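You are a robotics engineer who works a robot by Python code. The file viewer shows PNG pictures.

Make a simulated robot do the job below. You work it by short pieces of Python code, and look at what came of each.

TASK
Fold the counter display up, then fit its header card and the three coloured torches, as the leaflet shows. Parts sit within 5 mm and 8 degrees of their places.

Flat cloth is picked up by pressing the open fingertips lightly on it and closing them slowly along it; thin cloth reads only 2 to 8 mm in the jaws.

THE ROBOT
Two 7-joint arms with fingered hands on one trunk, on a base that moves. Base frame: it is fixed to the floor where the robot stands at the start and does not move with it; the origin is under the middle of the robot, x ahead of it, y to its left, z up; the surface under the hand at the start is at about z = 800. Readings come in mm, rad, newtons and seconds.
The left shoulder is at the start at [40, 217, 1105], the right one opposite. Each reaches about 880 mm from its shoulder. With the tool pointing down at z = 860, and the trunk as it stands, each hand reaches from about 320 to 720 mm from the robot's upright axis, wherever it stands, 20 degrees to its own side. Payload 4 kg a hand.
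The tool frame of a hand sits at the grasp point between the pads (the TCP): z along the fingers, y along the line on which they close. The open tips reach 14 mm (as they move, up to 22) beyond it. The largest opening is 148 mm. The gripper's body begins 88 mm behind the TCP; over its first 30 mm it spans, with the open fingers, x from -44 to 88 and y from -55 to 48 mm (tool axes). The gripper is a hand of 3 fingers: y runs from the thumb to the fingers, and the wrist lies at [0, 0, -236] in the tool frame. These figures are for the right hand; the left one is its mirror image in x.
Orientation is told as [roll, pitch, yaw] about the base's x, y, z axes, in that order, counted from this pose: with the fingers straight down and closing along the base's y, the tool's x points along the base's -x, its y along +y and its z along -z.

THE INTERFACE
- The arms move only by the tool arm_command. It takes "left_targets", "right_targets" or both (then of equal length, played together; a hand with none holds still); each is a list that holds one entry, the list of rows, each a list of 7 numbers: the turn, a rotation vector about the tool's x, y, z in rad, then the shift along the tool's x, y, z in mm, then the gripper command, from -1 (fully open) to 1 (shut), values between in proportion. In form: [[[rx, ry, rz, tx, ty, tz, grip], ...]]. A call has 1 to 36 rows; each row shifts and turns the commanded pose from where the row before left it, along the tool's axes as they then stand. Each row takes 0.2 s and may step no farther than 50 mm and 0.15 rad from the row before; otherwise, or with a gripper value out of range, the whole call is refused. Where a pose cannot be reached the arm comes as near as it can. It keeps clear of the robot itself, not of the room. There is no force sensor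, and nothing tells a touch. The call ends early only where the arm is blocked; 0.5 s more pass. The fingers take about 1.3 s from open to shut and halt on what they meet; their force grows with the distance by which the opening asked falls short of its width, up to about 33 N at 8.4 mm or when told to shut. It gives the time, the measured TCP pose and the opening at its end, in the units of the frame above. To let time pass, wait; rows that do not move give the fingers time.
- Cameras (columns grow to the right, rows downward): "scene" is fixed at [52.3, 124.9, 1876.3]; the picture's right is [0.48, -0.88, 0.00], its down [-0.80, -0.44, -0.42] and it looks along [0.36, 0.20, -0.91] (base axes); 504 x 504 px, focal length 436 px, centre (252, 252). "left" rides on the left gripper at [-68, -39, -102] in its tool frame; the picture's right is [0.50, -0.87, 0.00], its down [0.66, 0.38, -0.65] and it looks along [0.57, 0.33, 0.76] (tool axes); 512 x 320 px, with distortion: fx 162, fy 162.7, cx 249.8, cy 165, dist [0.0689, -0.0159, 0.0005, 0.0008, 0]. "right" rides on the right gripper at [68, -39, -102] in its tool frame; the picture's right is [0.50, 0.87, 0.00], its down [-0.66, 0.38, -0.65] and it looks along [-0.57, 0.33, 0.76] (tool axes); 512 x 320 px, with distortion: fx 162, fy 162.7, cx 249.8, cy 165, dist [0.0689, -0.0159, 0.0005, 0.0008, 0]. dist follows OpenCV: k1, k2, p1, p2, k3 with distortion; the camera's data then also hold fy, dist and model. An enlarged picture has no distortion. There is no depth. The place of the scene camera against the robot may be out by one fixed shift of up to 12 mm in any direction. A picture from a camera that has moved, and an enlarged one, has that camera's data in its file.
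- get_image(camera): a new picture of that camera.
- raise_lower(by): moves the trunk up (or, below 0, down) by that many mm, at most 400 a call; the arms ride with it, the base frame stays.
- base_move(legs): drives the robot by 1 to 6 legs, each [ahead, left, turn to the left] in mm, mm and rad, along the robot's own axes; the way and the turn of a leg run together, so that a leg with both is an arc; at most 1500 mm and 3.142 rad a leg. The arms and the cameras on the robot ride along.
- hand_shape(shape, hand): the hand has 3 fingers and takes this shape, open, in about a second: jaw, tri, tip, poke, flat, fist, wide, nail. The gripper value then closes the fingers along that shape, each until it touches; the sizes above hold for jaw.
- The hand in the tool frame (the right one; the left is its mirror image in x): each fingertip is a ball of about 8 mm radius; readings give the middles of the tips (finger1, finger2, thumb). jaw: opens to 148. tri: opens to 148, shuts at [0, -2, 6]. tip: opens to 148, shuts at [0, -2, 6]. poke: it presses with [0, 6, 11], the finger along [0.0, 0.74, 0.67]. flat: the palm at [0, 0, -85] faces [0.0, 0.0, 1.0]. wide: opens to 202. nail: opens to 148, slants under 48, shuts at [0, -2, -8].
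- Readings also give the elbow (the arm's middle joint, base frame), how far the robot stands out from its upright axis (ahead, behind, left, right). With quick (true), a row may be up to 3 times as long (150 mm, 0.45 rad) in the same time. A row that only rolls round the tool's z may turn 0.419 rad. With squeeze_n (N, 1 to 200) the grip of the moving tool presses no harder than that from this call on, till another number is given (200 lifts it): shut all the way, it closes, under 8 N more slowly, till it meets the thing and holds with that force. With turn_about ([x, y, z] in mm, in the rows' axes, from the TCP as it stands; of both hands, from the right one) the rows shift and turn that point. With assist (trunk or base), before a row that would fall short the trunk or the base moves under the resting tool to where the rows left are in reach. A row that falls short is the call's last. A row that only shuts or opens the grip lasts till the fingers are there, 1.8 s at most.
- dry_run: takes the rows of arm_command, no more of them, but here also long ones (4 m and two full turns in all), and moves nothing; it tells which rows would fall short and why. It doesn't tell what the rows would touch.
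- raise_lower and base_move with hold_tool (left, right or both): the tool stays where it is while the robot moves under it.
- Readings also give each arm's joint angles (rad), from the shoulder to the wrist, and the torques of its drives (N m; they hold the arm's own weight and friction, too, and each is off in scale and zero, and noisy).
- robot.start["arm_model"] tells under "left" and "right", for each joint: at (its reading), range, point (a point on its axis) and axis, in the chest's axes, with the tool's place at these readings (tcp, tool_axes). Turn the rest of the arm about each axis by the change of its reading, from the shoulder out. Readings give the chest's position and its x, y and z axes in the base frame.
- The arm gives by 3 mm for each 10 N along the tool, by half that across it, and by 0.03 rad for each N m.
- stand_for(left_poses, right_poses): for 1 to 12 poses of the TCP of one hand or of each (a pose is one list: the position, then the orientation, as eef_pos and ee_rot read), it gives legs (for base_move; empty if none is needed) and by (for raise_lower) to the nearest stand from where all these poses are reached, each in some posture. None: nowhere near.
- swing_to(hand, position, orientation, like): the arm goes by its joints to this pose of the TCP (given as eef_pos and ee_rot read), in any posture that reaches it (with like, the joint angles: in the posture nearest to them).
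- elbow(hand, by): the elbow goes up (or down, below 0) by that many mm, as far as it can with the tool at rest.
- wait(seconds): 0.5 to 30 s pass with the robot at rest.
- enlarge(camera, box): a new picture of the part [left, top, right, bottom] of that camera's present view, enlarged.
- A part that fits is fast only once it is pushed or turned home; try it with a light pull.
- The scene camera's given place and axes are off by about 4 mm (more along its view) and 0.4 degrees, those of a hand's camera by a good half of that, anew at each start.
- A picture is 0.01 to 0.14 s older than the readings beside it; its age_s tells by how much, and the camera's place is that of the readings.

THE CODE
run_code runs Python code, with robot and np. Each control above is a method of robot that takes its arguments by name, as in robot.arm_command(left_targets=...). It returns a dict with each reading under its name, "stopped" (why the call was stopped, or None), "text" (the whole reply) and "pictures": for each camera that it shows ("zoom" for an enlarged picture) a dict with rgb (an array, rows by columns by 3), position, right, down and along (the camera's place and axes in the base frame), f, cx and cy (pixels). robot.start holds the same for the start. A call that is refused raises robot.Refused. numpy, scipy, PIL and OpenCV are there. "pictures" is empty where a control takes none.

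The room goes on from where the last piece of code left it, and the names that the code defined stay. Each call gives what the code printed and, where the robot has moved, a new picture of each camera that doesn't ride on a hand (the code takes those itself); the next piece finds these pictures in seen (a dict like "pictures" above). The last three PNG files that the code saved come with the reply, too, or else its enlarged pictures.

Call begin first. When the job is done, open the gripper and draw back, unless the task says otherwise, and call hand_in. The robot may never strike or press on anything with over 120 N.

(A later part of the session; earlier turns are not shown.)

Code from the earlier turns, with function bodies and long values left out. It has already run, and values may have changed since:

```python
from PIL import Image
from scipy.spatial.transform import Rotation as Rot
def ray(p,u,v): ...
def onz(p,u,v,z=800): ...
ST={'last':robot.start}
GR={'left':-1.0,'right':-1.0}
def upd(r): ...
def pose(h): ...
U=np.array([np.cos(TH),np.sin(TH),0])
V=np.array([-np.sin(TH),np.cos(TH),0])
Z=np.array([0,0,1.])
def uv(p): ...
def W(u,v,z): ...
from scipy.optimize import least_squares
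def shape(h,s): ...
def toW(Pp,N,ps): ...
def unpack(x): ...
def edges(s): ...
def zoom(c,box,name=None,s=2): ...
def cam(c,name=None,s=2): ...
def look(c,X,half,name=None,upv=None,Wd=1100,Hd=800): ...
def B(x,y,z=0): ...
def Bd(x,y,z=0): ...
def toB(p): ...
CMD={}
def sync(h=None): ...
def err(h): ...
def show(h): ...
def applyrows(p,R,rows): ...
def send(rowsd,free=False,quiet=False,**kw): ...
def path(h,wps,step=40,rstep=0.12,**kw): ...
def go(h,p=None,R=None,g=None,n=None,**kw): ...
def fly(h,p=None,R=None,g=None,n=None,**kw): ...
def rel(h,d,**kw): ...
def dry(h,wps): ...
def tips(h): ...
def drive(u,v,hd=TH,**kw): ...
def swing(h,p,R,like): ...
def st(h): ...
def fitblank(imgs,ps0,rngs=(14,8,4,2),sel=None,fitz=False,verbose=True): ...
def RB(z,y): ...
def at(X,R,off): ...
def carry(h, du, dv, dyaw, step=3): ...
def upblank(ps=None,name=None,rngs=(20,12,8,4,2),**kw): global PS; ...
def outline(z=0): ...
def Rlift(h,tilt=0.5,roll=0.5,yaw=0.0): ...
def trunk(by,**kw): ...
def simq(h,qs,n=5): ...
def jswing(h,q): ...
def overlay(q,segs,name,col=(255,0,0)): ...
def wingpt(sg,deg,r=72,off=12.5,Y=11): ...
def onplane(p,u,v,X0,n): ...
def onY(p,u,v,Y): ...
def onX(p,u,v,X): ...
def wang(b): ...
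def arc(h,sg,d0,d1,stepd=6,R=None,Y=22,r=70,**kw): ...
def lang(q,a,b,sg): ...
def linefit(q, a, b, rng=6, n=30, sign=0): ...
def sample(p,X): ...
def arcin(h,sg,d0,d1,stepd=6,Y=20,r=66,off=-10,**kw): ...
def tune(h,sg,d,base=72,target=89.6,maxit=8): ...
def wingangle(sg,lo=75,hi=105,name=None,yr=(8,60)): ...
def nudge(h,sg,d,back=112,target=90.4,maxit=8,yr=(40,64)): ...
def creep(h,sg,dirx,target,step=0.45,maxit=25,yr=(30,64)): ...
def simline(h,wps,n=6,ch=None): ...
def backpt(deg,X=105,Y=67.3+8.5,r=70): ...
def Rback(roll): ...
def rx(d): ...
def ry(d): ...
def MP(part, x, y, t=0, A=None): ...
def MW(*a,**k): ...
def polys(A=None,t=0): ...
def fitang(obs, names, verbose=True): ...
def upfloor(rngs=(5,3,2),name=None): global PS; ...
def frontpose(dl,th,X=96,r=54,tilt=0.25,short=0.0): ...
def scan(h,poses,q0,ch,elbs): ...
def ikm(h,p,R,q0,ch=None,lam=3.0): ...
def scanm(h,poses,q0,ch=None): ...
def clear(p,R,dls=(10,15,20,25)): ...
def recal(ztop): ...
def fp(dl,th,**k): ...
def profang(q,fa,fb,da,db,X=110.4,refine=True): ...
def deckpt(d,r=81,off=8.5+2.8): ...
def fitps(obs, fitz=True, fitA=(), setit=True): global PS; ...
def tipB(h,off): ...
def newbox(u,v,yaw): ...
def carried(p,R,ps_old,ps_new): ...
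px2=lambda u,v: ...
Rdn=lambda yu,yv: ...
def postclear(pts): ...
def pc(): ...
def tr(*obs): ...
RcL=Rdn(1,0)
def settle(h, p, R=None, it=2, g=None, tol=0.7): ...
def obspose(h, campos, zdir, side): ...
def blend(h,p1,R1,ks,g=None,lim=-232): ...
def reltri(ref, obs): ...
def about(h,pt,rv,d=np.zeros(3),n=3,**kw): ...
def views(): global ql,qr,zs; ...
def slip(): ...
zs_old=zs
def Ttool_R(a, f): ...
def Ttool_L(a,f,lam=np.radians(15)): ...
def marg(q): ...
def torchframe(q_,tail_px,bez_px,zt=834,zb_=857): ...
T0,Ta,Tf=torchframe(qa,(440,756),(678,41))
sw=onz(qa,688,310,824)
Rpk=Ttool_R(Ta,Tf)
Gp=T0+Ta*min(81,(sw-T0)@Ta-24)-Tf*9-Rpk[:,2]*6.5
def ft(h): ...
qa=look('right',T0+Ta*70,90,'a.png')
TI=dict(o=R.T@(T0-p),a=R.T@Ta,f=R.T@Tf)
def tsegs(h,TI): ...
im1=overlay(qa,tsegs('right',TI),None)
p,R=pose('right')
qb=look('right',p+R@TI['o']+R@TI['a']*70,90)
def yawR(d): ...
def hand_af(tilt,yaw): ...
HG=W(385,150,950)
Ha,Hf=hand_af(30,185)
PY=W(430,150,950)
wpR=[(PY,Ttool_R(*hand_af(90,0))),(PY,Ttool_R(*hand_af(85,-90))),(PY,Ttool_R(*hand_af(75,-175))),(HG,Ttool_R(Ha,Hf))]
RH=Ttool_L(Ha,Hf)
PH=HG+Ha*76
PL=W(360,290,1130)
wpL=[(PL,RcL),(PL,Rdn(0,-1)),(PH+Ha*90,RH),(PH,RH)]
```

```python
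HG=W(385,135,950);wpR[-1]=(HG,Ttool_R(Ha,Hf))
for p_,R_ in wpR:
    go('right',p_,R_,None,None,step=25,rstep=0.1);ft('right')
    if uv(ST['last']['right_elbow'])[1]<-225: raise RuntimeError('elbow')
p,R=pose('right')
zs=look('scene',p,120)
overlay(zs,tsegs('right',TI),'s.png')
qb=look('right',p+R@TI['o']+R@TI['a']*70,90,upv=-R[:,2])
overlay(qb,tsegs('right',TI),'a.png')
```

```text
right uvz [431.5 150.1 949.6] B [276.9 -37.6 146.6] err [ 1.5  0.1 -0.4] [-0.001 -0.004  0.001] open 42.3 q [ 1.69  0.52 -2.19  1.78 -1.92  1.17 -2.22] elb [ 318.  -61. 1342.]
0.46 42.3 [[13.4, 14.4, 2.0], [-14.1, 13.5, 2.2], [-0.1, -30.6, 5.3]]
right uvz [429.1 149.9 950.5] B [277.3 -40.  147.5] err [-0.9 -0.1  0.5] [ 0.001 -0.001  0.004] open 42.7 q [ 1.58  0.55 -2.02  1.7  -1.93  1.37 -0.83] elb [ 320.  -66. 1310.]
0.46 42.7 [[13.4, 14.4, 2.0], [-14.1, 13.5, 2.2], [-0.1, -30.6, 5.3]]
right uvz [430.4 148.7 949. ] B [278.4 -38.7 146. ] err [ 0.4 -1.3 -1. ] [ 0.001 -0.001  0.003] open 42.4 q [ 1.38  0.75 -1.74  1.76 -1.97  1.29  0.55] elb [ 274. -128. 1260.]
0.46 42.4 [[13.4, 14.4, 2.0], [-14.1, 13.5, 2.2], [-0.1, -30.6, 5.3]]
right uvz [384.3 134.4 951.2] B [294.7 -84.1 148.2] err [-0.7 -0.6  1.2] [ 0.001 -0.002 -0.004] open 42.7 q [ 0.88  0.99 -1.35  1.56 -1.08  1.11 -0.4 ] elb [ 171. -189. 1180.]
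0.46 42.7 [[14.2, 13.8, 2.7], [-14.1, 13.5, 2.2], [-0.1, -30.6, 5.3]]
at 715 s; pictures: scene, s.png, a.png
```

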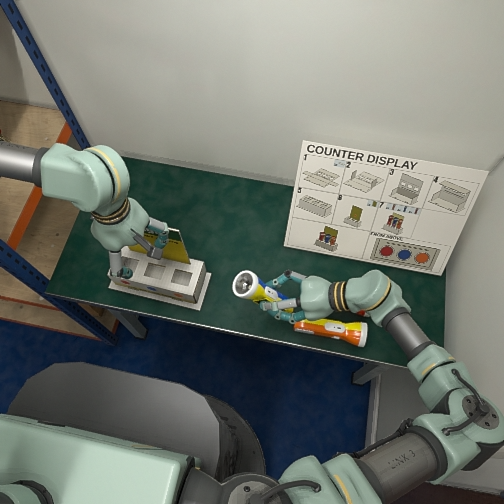

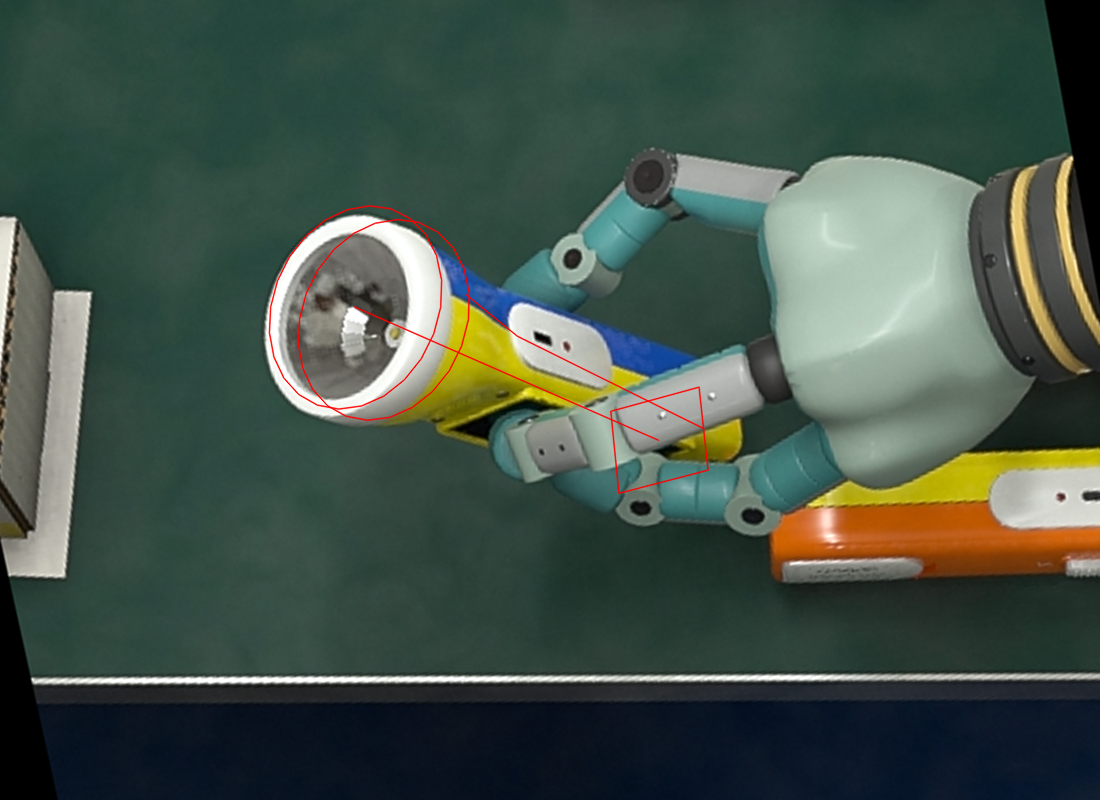

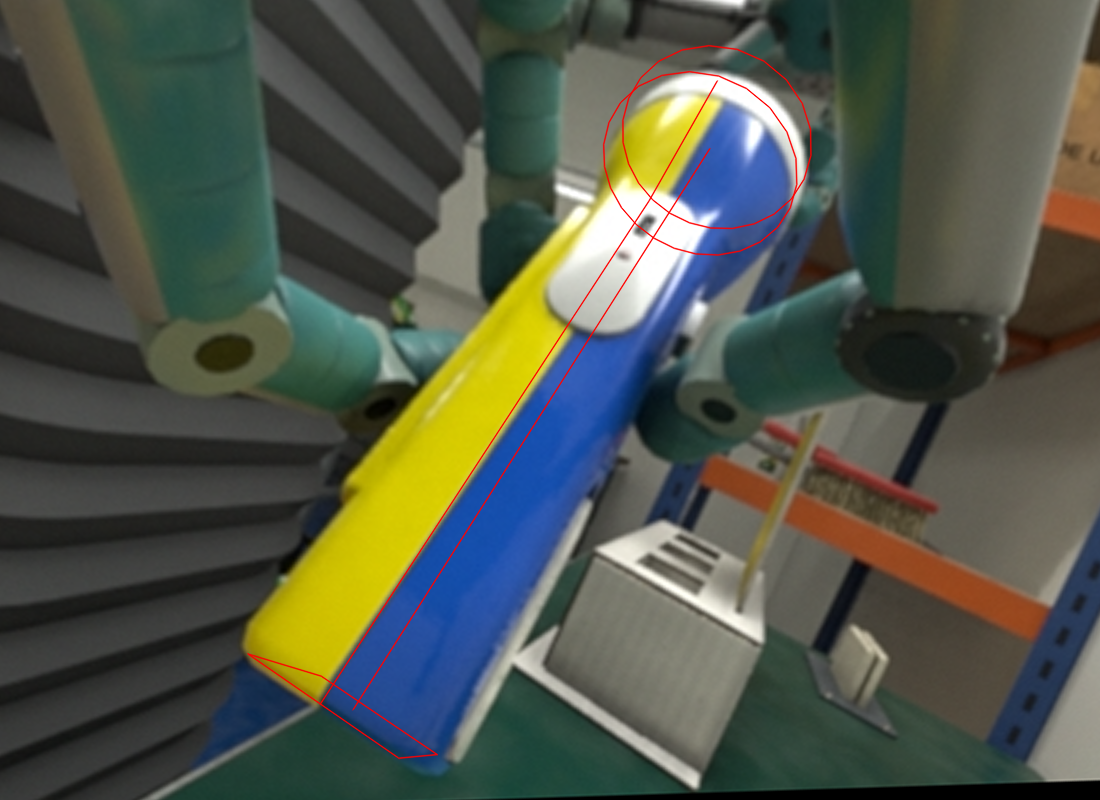

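```python
t0,a0,f0=torchframe(zs_old,(85,348),(1001,400));s0=np.cross(a0,f0);s0*=np.sign(s0[2])
print('handed',np.cross(a0,f0)@s0)
TM={}
for nm,px_,sh in [('led',(635,386),20.3),('usb',(702,392),20.3),('ovT',(499,378),20),('ovH',(783,402),20),('sw',(680,543),0),('lab',(100,482),0)]:
    X_=onplane(zs_old,*px_,t0+s0*sh,s0)-t0;TM[nm]=np.array([X_@a0,X_@f0,X_@s0]);print(nm,np.round(TM[nm],1))
TM.update(tail=np.array([0,0,16.5]),bez=np.array([158,0,28.]),top=np.array([171.,0,0]))
def tworld(h,TI):
    p,R=pose(h);return p+R@TI['o'],R@TI['a'],R@TI['f']
def tpt(T,m): o,a,f=T; return o+a*m[0]+f*m[1]-np.cross(a,f)*m[2]
def fittorch(T,obs,w=0.05):
    o,a,f=T;c_=o+a*90
    def mk(d):
        Q=Rot.from_rotvec(d[3:]/80).as_matrix();return c_+d[:3]+Q@(o-c_),Q@a,Q@f
    def res(d):
        T_=mk(d);out=[]
        for q_,m,px_ in obs:
            X_=tpt(T_,TM[m] if isinstance(m,str) else m);o_,d_=ray(q_,*px_);d_=d_/np.linalg.norm(d_)
            out.append(np.cross(X_-o_,d_))
        return np.r_[np.concatenate(out),d*w]
    s_=least_squares(res,np.zeros(6));print('shift',np.round(s_.x[:3],1),'rot deg',np.round(np.degrees(s_.x[3:]/80),1),'res',np.round(np.linalg.norm(s_.fun[:-6].reshape(-1,3),axis=1),1))
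    return mk(s_.x)
def tohand(h,T): p,R=pose(h);return dict(o=R.T@(T[0]-p),a=R.T@T[1],f=R.T@T[2])
def tsegs2(T):
    P_=lambda *m:tpt(T,m)
    sg=[(P_(0,0,16.5),P_(118,0,20)),(P_(118,0,20),P_(158,0,28)),(P_(0,0,0),P_(171,0,0))]
    for d_ in(158,171):
        c_=[P_(d_,29.2*np.cos(t),29.2*np.sin(t)) for t in np.linspace(0,2*np.pi,25)];sg+=list(zip(c_,c_[1:]))
    c_=[P_(0,14*i,16.5*j) for i,j in((1,1),(1,-1),(-1,-1),(-1,1),(1,1))];sg+=list(zip(c_,c_[1:]))
    return sg
T=fittorch(tworld('right',TI),[(qb,'tail',(320,702)),(qb,'bez',(721,101)),(qb,'led',(623,256)),(qb,'usb',(645,226)),(zs,'bez',(452,297)),(zs,'led',(567,346)),(zs,'usb',(542,339)),(zs,'top',(347,316))])
TI=tohand('right',T);print({k:np.round(v,3) for k,v in TI.items()})
overlay(zs,tsegs2(T),'s.png');overlay(qb,tsegs2(T),'a.png')
```

```text
tail [549.3 146.1 817.5] bezel [532.2 -10.6 829. ] len 158.0
handed -0.9999999999999999
led [97.2 -0.1 20.3]
usb [108.8  -0.1  20.3]
ovT [73.7  0.5 20. ]
ovH [122.8   0.3  20. ]
sw [106.8  19.8  -0. ]
lab [ 4.8 17.9  0. ]
shift [ 3.4 -3.8 -0.6] rot deg [-6.4 -2.3  2.8] res [2.1 1.1 0.9 1.1 1.  1.3 1.3 0.3]
{'o': array([ 82.357, -10.859,  -7.291]), 'a': array([-0.993,  0.021,  0.118]), 'f': array([-0.015, -0.998,  0.053])}
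at 715 s; pictures: s.png, a.png
```

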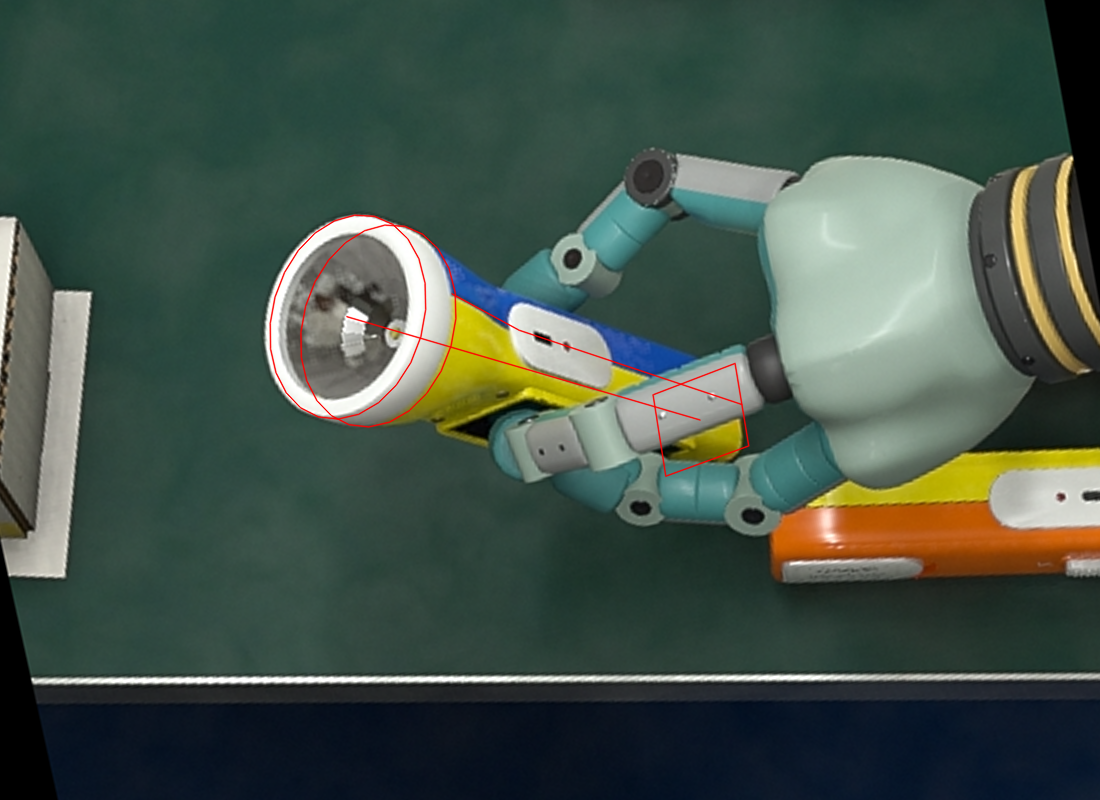

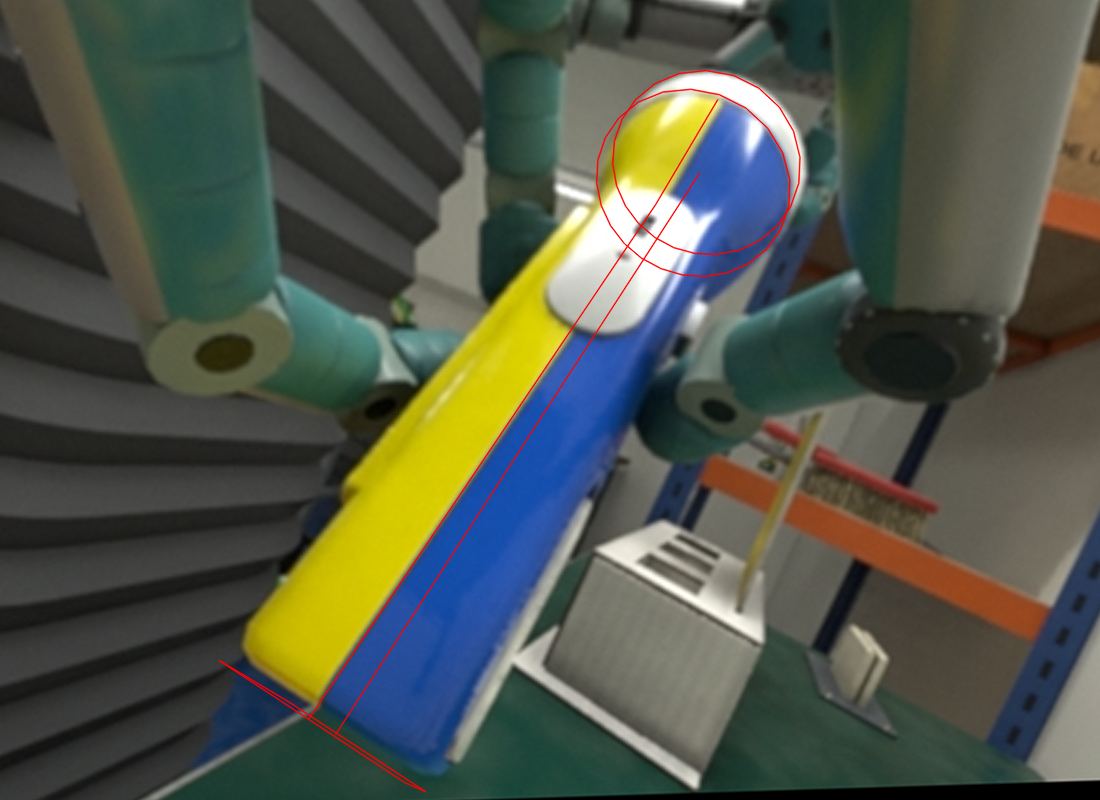

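```python
def placeT(h,TI,pt_a,pos,a,f):
    # hand pose that puts the torch's axis point pt_a at pos with axes a,f
    Mh=np.stack([TI['a'],TI['f'],np.cross(TI['a'],TI['f'])],1);Mw=np.stack([a,f,np.cross(a,f)],1);R_=Mw@Mh.T
    return pos-R_@(TI['o']+TI['a']*pt_a),R_
pH,RHr=placeT('right',TI,82,W(392,138,950),Ha,Hf)
go('right',pH,RHr,None,4)
T=tworld('right',TI)
RH=Ttool_L(T[1],T[2]);PH=T[0]+T[1]*157-RH[:,2]*6
print(np.round(uv(PH)),np.round(uv(PH+RH@np.array([-68,-39,-102]))))
fly('left',W(350,330,1160),RcL,None)
shape('left','tri')
path('left',[(W(350,300,1160),Rdn(0,-1),-0.3),(PH+T[1]*90,RH,-0.1)],free=True);print(pc())
ft('left')
ql=look('left',T[0]+T[1]*150,70,upv=-RH[:,2]);overlay(ql,tsegs2(T),'l.png')
zs=look('scene',T[0]+T[1]*130,140);overlay(zs,tsegs2(T),'s.png')
```

```text
right uvz [381.9 136.2 951.8] B [292.9 -86.5 148.8] err [-1.   0.3  0.1] [-0.001  0.002 -0.003] open 42.7 q [ 0.78  0.99 -1.28  1.53 -0.95  1.11 -0.51] elb [ 157. -192. 1167.]
[ 389.  179. 1020.] [ 444.  287. 1062.]
left uvz [ 350.5  326.4 1159.4] B [ 104.3 -126.2  356.4] err [ 0.5 -3.6 -0.6] [-0.    -0.001 -0.   ] open 73.8 q [ 1.94  0.28 -1.75  1.96  2.36 -1.64  2.1 ] elb [ 326.  605. 1441.]
left tri [[-70.3, 41.5, 6.5], [70.1, 41.1, 6.2], [0.2, -81.3, 5.7]] 141.0
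left uvz [ 385.6  225.8 1099.2] B [203.3 -86.8 296.2] err [-0.   2.1  1.3] [-0.002  0.001 -0.002] open 81.0 q [ 0.98  0.07 -0.75  1.67  2.2  -2.33 -0.96] elb [ 306.  534. 1135.]
250
-0.1 81.0 [[-42.5, 24.4, 6.4], [42.1, 24.1, 6.2], [0.0, -49.2, 5.0]]
at 726 s; pictures: scene, l.png, s.png
```

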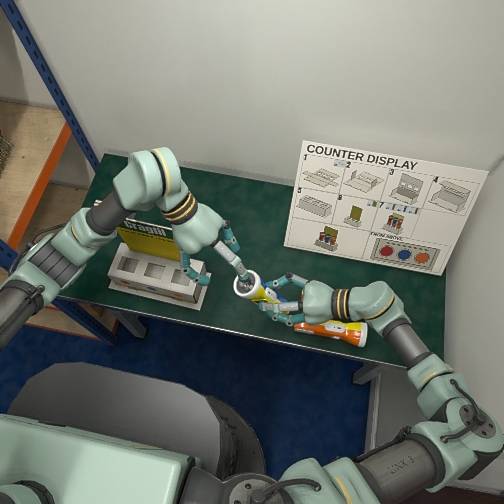

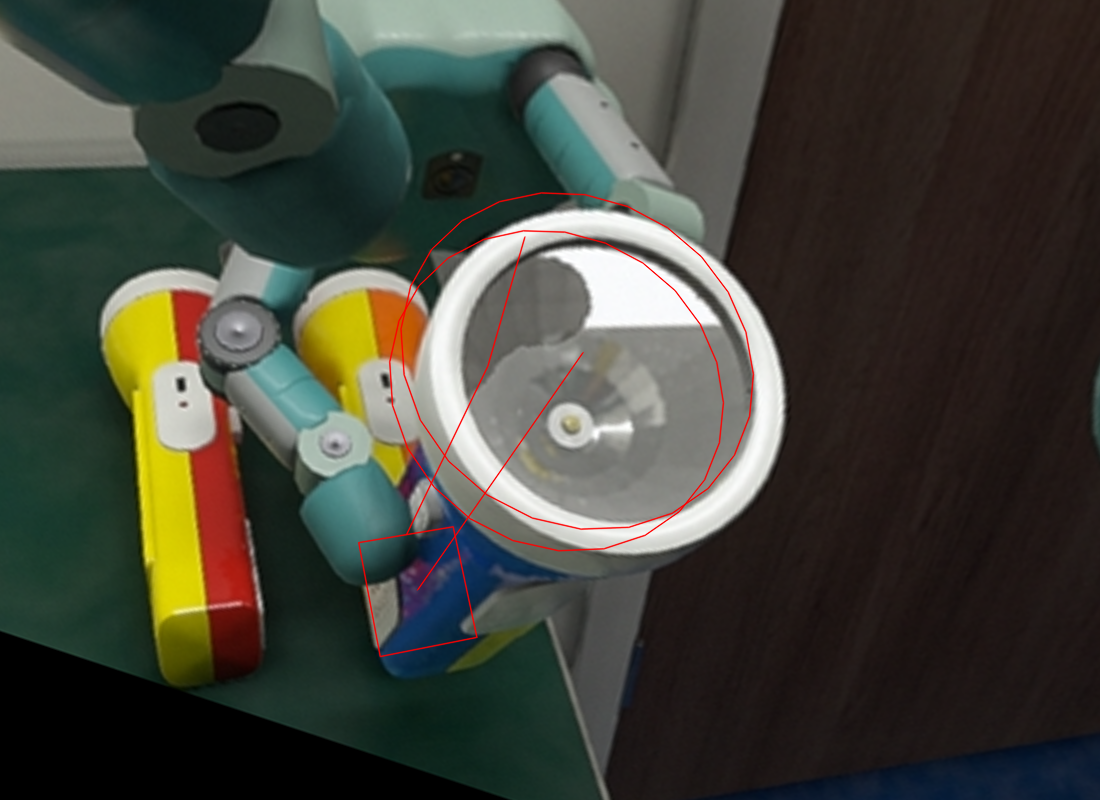

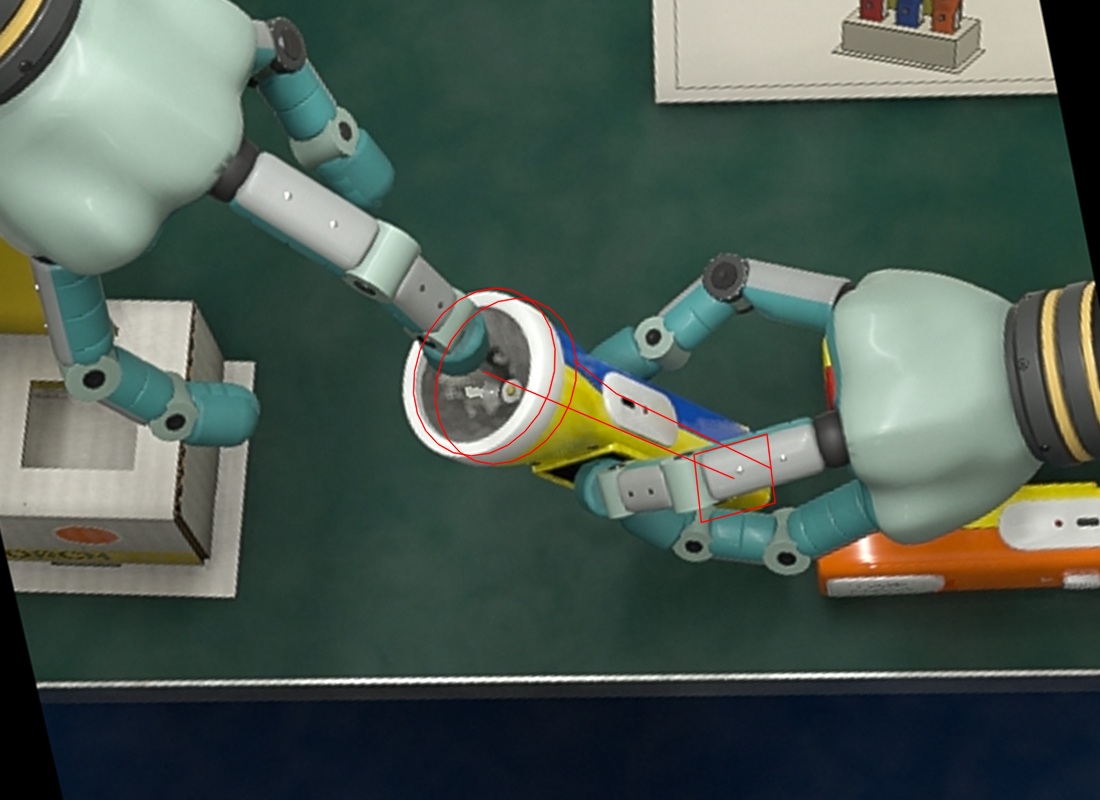

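```python
TM['tailFL']=np.array([0,13,-15.5])
T=fittorch(T,[(ql,'top',(607,382)),(ql,'sw',(418,505)),(zs,'bez',(565,365)),(zs,'led',(644,410)),(zs,'usb',(628,402)),(zs,'top',(473,377))],w=0.15)
TI=tohand('right',T)
overlay(ql,tsegs2(T),'a.png')
RH=Ttool_L(T[1],T[2]);PH=T[0]+T[1]*157-RH[:,2]*6
print(np.round(uv(PH)),np.round(uv(PH+RH@np.array([-68,-39,-102]))))
fly('left',PH+T[1]*32,RH,-0.1,4)
ql=look('left',T[0]+T[1]*150,70,upv=-RH[:,2]);overlay(ql,tsegs2(T),'l.png')
zs=look('scene',T[0]+T[1]*130,140);overlay(zs,tsegs2(T),'s.png')
```

```text
shift [-2.  -0.1 -1.4] rot deg [-2.6  0.5  2.6] res [1.3 0.7 0.8 0.2 0.8 1.4]
[ 387.  182. 1017.] [ 438.  294. 1054.]
left uvz [ 385.3  200.1 1044.5] B [229.  -85.9 241.5] err [-0.1  1.3  0.4] [ 0.002  0.003 -0.001] open 81.0 q [ 0.82 -0.02 -0.68  1.62  2.   -2.31 -1.08] elb [ 271.  506. 1091.]
at 727 s; pictures: scene, a.png, l.png, s.png
```

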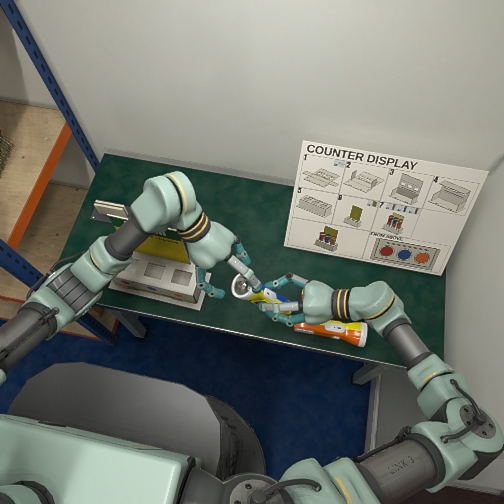

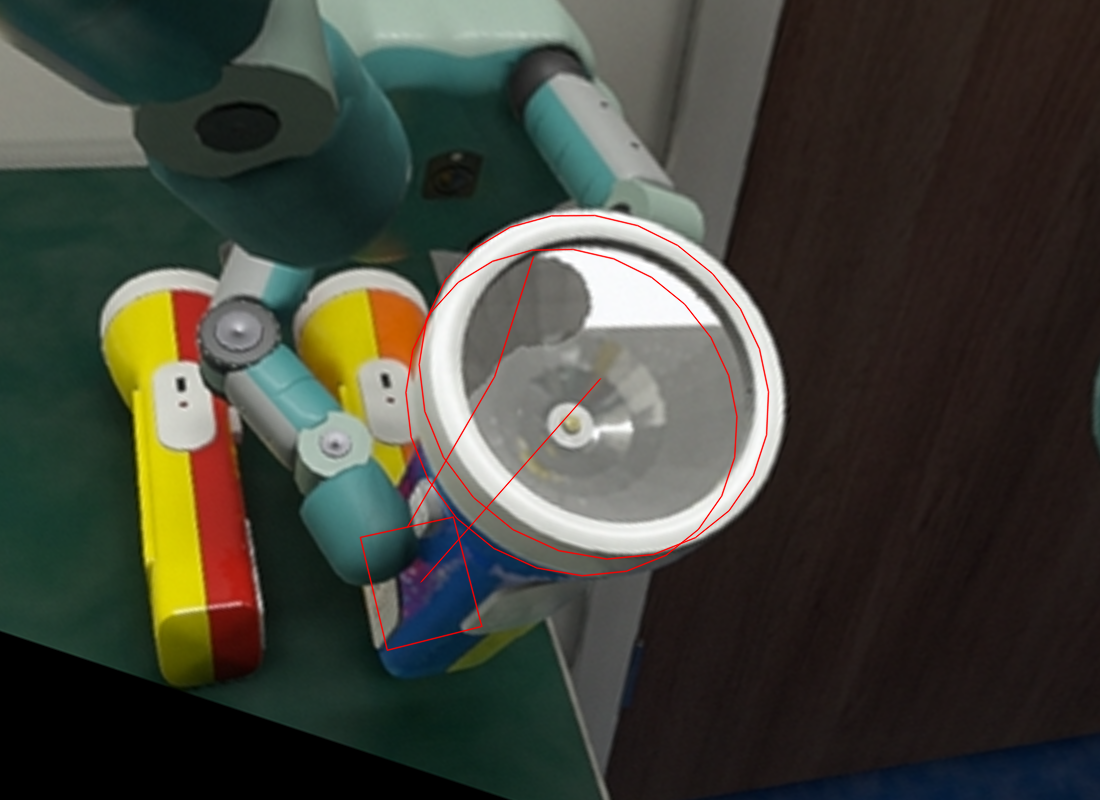

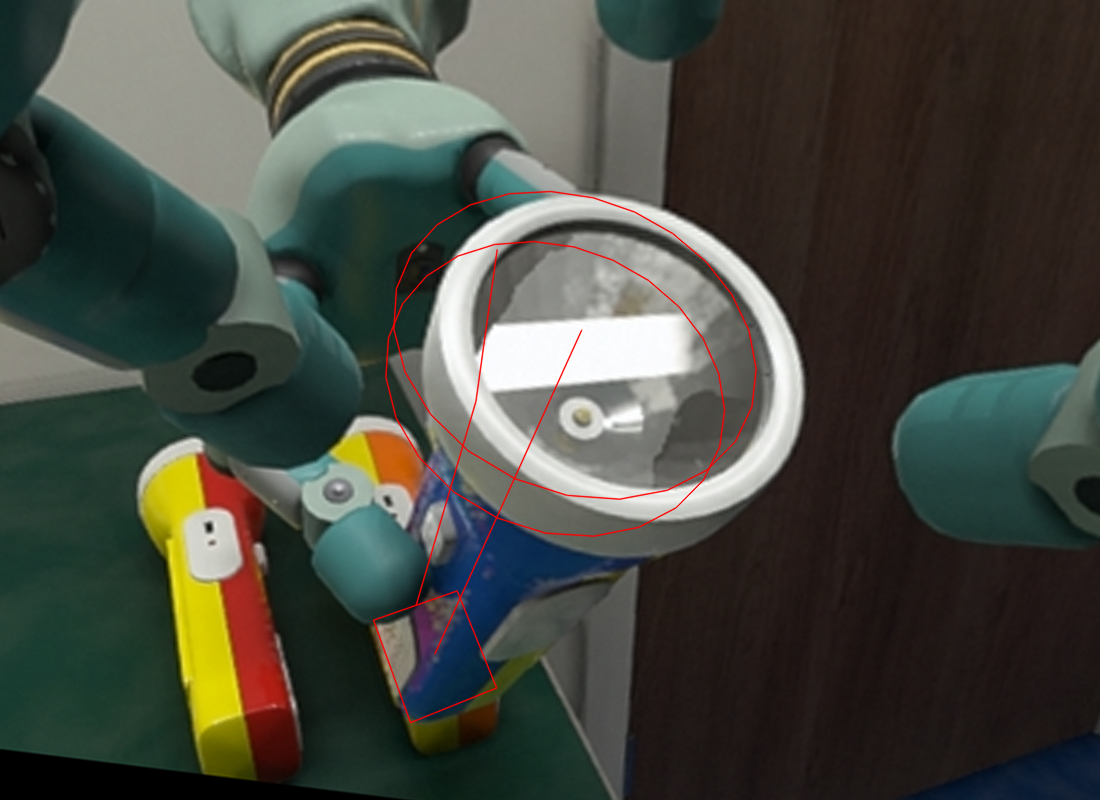

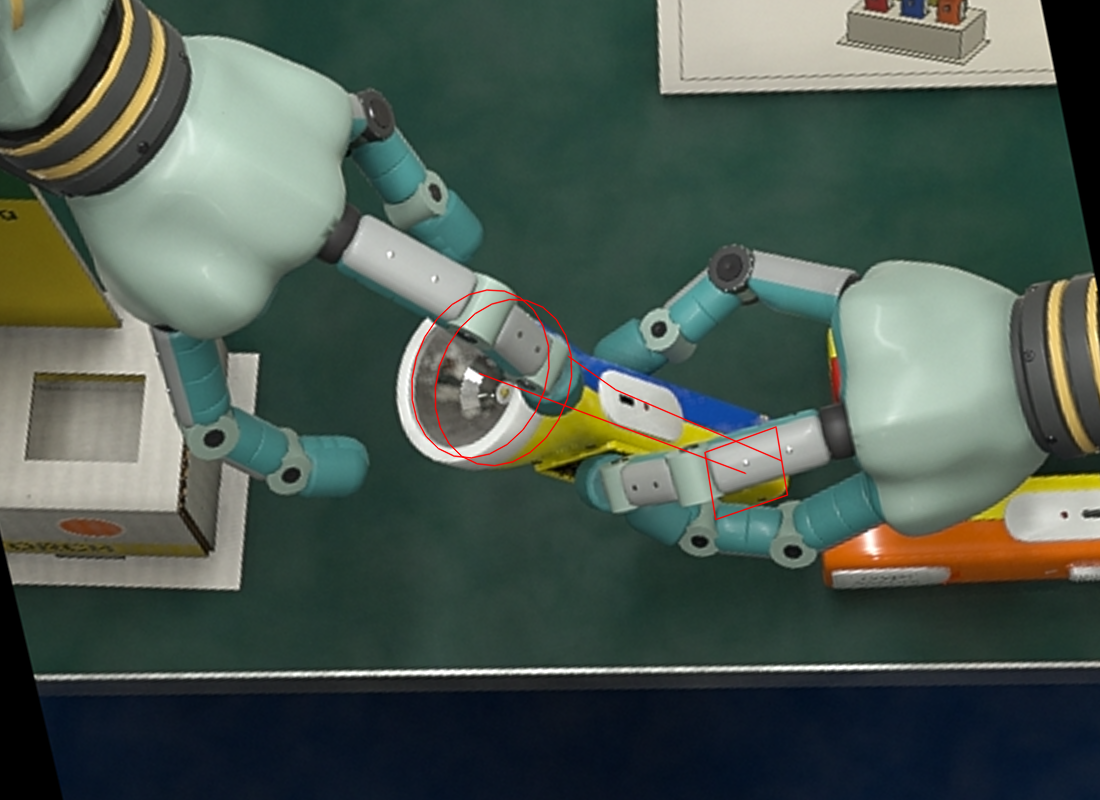

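```python
T=fittorch(T,[(ql,'top',(621,352)),(ql,'sw',(437,535)),(zs,'led',(647,406)),(zs,'usb',(627,400)),(zs,'top',(464,383))],w=0.15)
TI=tohand('right',T)
RH=Ttool_L(T[1],T[2]);PH=T[0]+T[1]*157-RH[:,2]*6+np.cross(T[1],T[2])*1.5
print(np.round(uv(PH)),np.round(uv(PH+RH@np.array([-68,-39,-102]))))
path('left',[(PH+T[1]*28,RH,-0.1,2),(PH,RH,-0.1,4),(None,None,0.2,4)],squeeze_n=25);ft('left')
for g in (0.28,0.35):
    go('left',None,None,g,3,quiet=True);ft('left')
ft('right')
ql=look('left',T[0]+T[1]*150,70,upv=-RH[:,2]);overlay(ql,tsegs2(T),'l.png')
zs=look('scene',T[0]+T[1]*130,140);overlay(zs,tsegs2(T),'s.png')
qb=look('right',T[0]+T[1]*110,90,upv=-pose('right')[1][:,2]);overlay(qb,tsegs2(T),'a.png')
```

```text
shift [-3.5 -1.7  1.7] rot deg [-5.4  0.7  3.1] res [0.9 0.5 0.4 0.5 0.9]
[ 383.  187. 1014.] [ 429.  305. 1039.]
left uvz [ 382.6  187.2 1013. ] B [242.  -88.1 210. ] err [-0.3 -0.2 -1.2] [-0.005 -0.003 -0.004] open 54.8 q [ 0.68 -0.07 -0.57  1.6   1.86 -2.25 -1.21] elb [ 239.  488. 1052.]
0.20000000000000004 54.8 [[-29.9, 19.5, 5.9], [24.5, 15.6, 4.6], [-0.7, -37.1, 6.6]]
0.28 53.0 [[-29.9, 19.5, 5.9], [23.7, 14.6, 4.9], [-0.7, -37.1, 6.6]]
0.35 53.8 [[-28.8, 18.6, 5.1], [22.7, 13.7, 3.3], [-0.7, -34.7, 4.9]]
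0.46 41.4 [[19.1, 16.4, 4.5], [-19.6, 16.0, 4.4], [-1.2, -29.9, 5.5]]
at 734 s; pictures: scene, l.png, s.png, a.png
```

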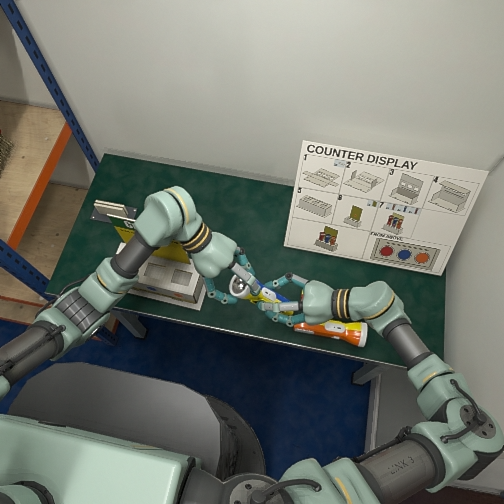

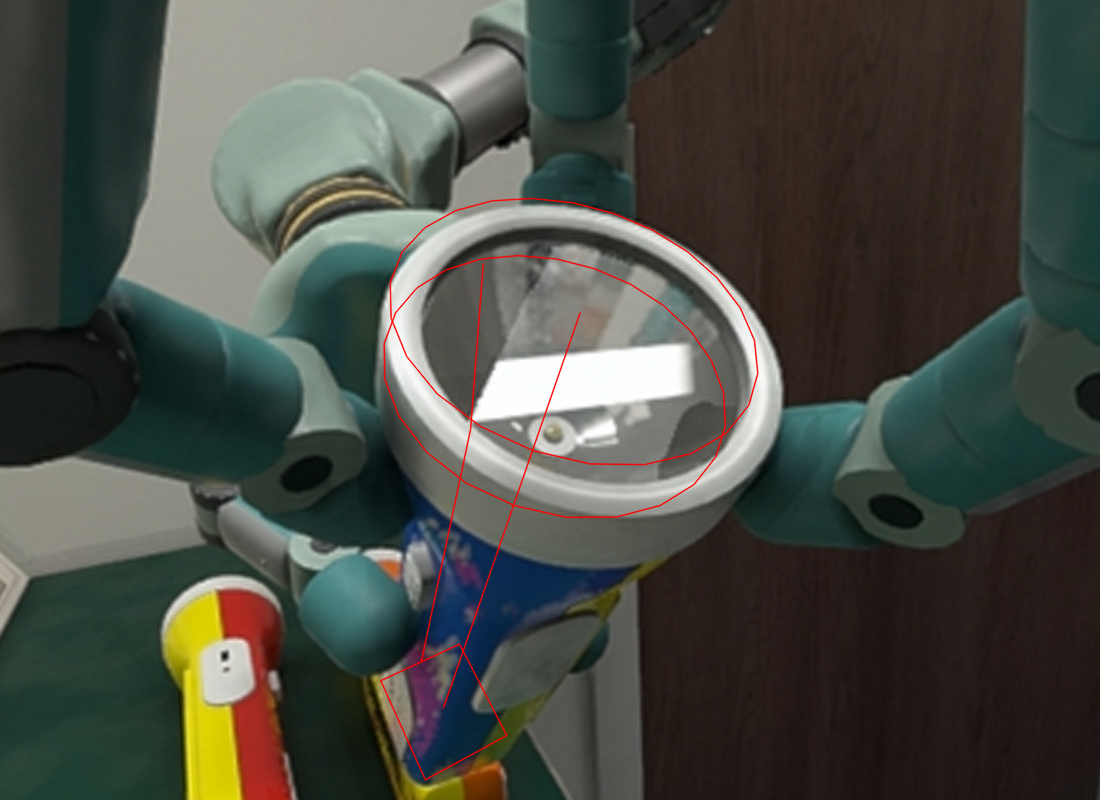

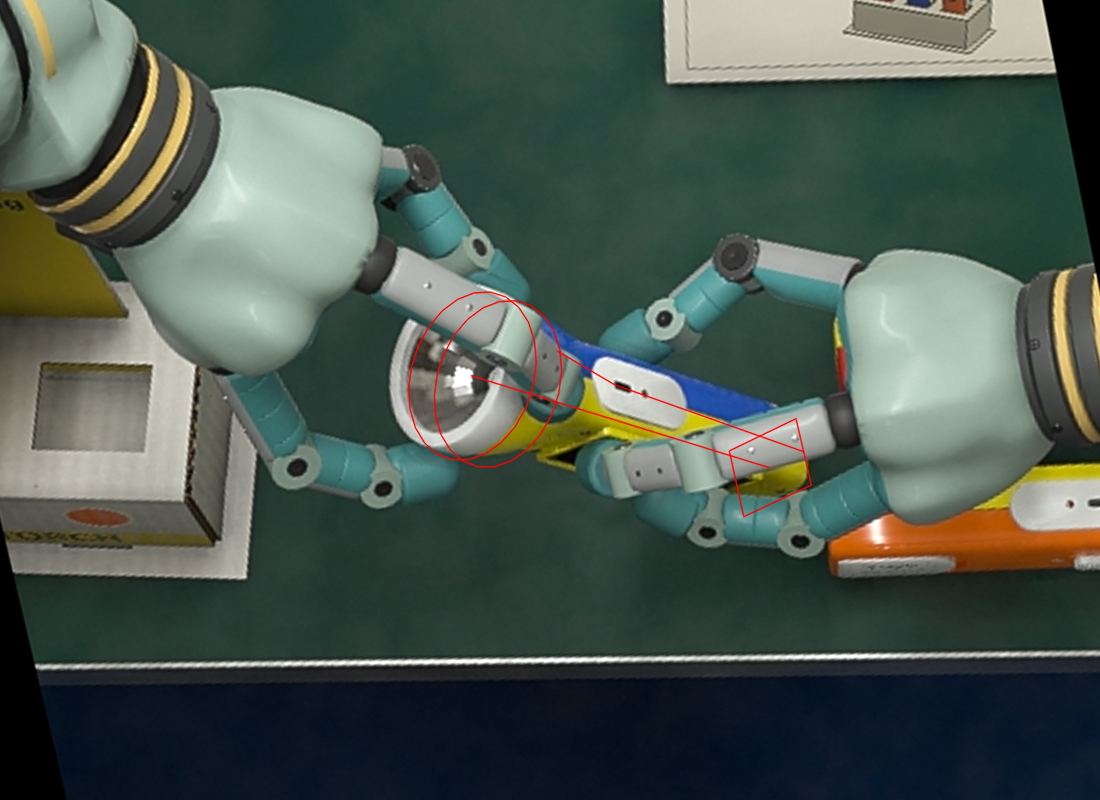

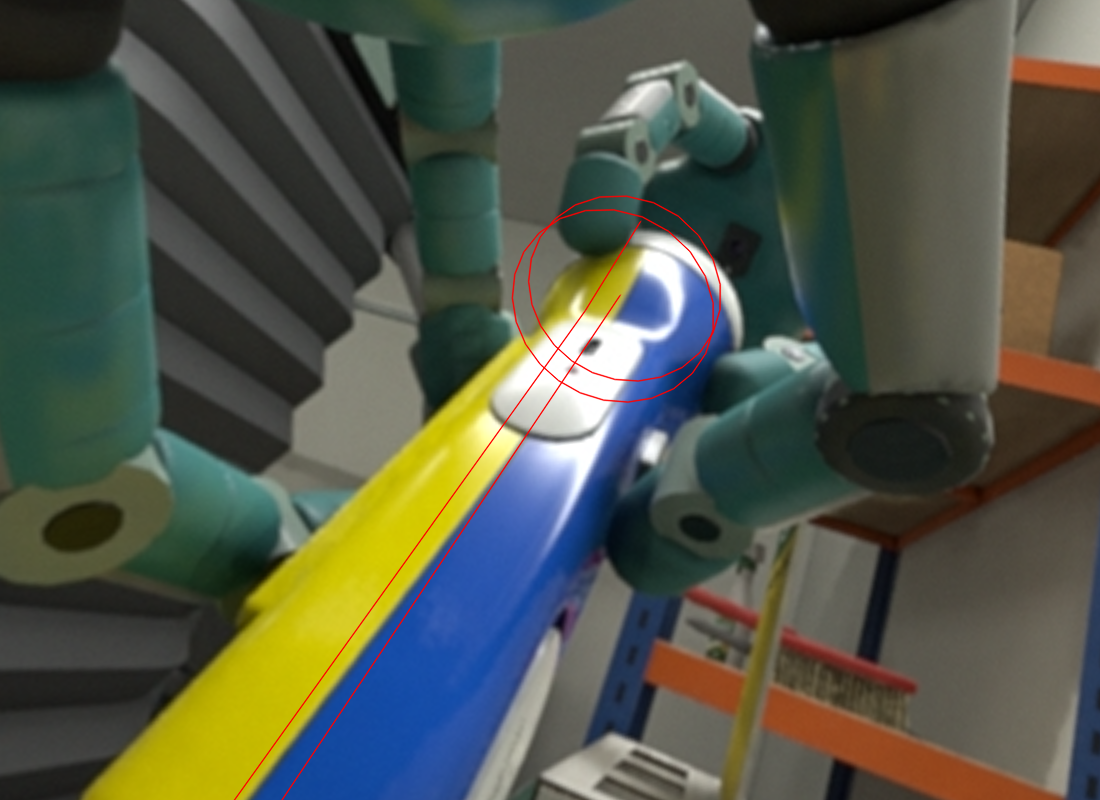

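```python
go('left',None,None,0.39,2,quiet=True);ft('left')
go('right',None,None,0.25,4,quiet=True);ft('left')
go('right',None,None,0.0,3,quiet=True);ft('left')
sync('right');p,R=CMD['right']
fly('right',p-R[:,2]*75+Z*10,R,0.0,4)
T=fittorch(T,[(ql,'top',(582,349)),(ql,'sw',(418,572)),(zs,'led',(645,394)),(zs,'usb',(622,387)),(qb,'led',(574,370)),(qb,'usb',(592,346)),(qb,'bez',(645,251))],w=0.1)
TL=tohand('left',T);print({k:np.round(v,3) for k,v in TL.items()})
ft('left')
qb=look('right',T[0]+T[1]*90,110,upv=T[1]);overlay(qb,tsegs2(T),'a.png')
zs=look('scene',T[0]+T[1]*100,120);overlay(zs,tsegs2(T),'s.png')
ql=look('left',T[0]+T[1]*150,70,upv=-RH[:,2]);overlay(ql,tsegs2(T),'l.png')
```

```text
0.39 53.7 [[-30.4, 18.0, 4.9], [20.8, 13.2, 3.3], [0.2, -35.7, 5.2]]
0.39 53.7 [[-30.2, 16.5, 5.0], [20.8, 13.2, 3.3], [0.2, -35.7, 5.2]]
0.39 53.8 [[-30.2, 16.5, 5.0], [20.8, 13.2, 3.3], [0.2, -35.7, 5.2]]
right uvz [384.6  66.3 991.3] B [362.6 -80.9 188.3] err [-0.6 -0.  -0.8] [0. 0. 0.] open 74.2 q [ 0.84  1.1  -1.26  1.48 -0.94  1.31 -0.62] elb [ 138. -213. 1198.]
shift [ 1.9  2.4 -1.5] rot deg [-3.7 -1.   0.6] res [0.5 2.1 1.5 1.1 1.7 1.9 1.2]
{'o': array([  6.518, -42.78 , 156.618]), 'a': array([-0.068,  0.251, -0.966]), 'f': array([-0.014, -0.968, -0.25 ])}
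0.39 53.8 [[-30.2, 16.5, 5.0], [22.2, 12.7, 4.0], [0.2, -35.7, 5.2]]
at 740 s; pictures: scene, a.png, s.png, l.png
```

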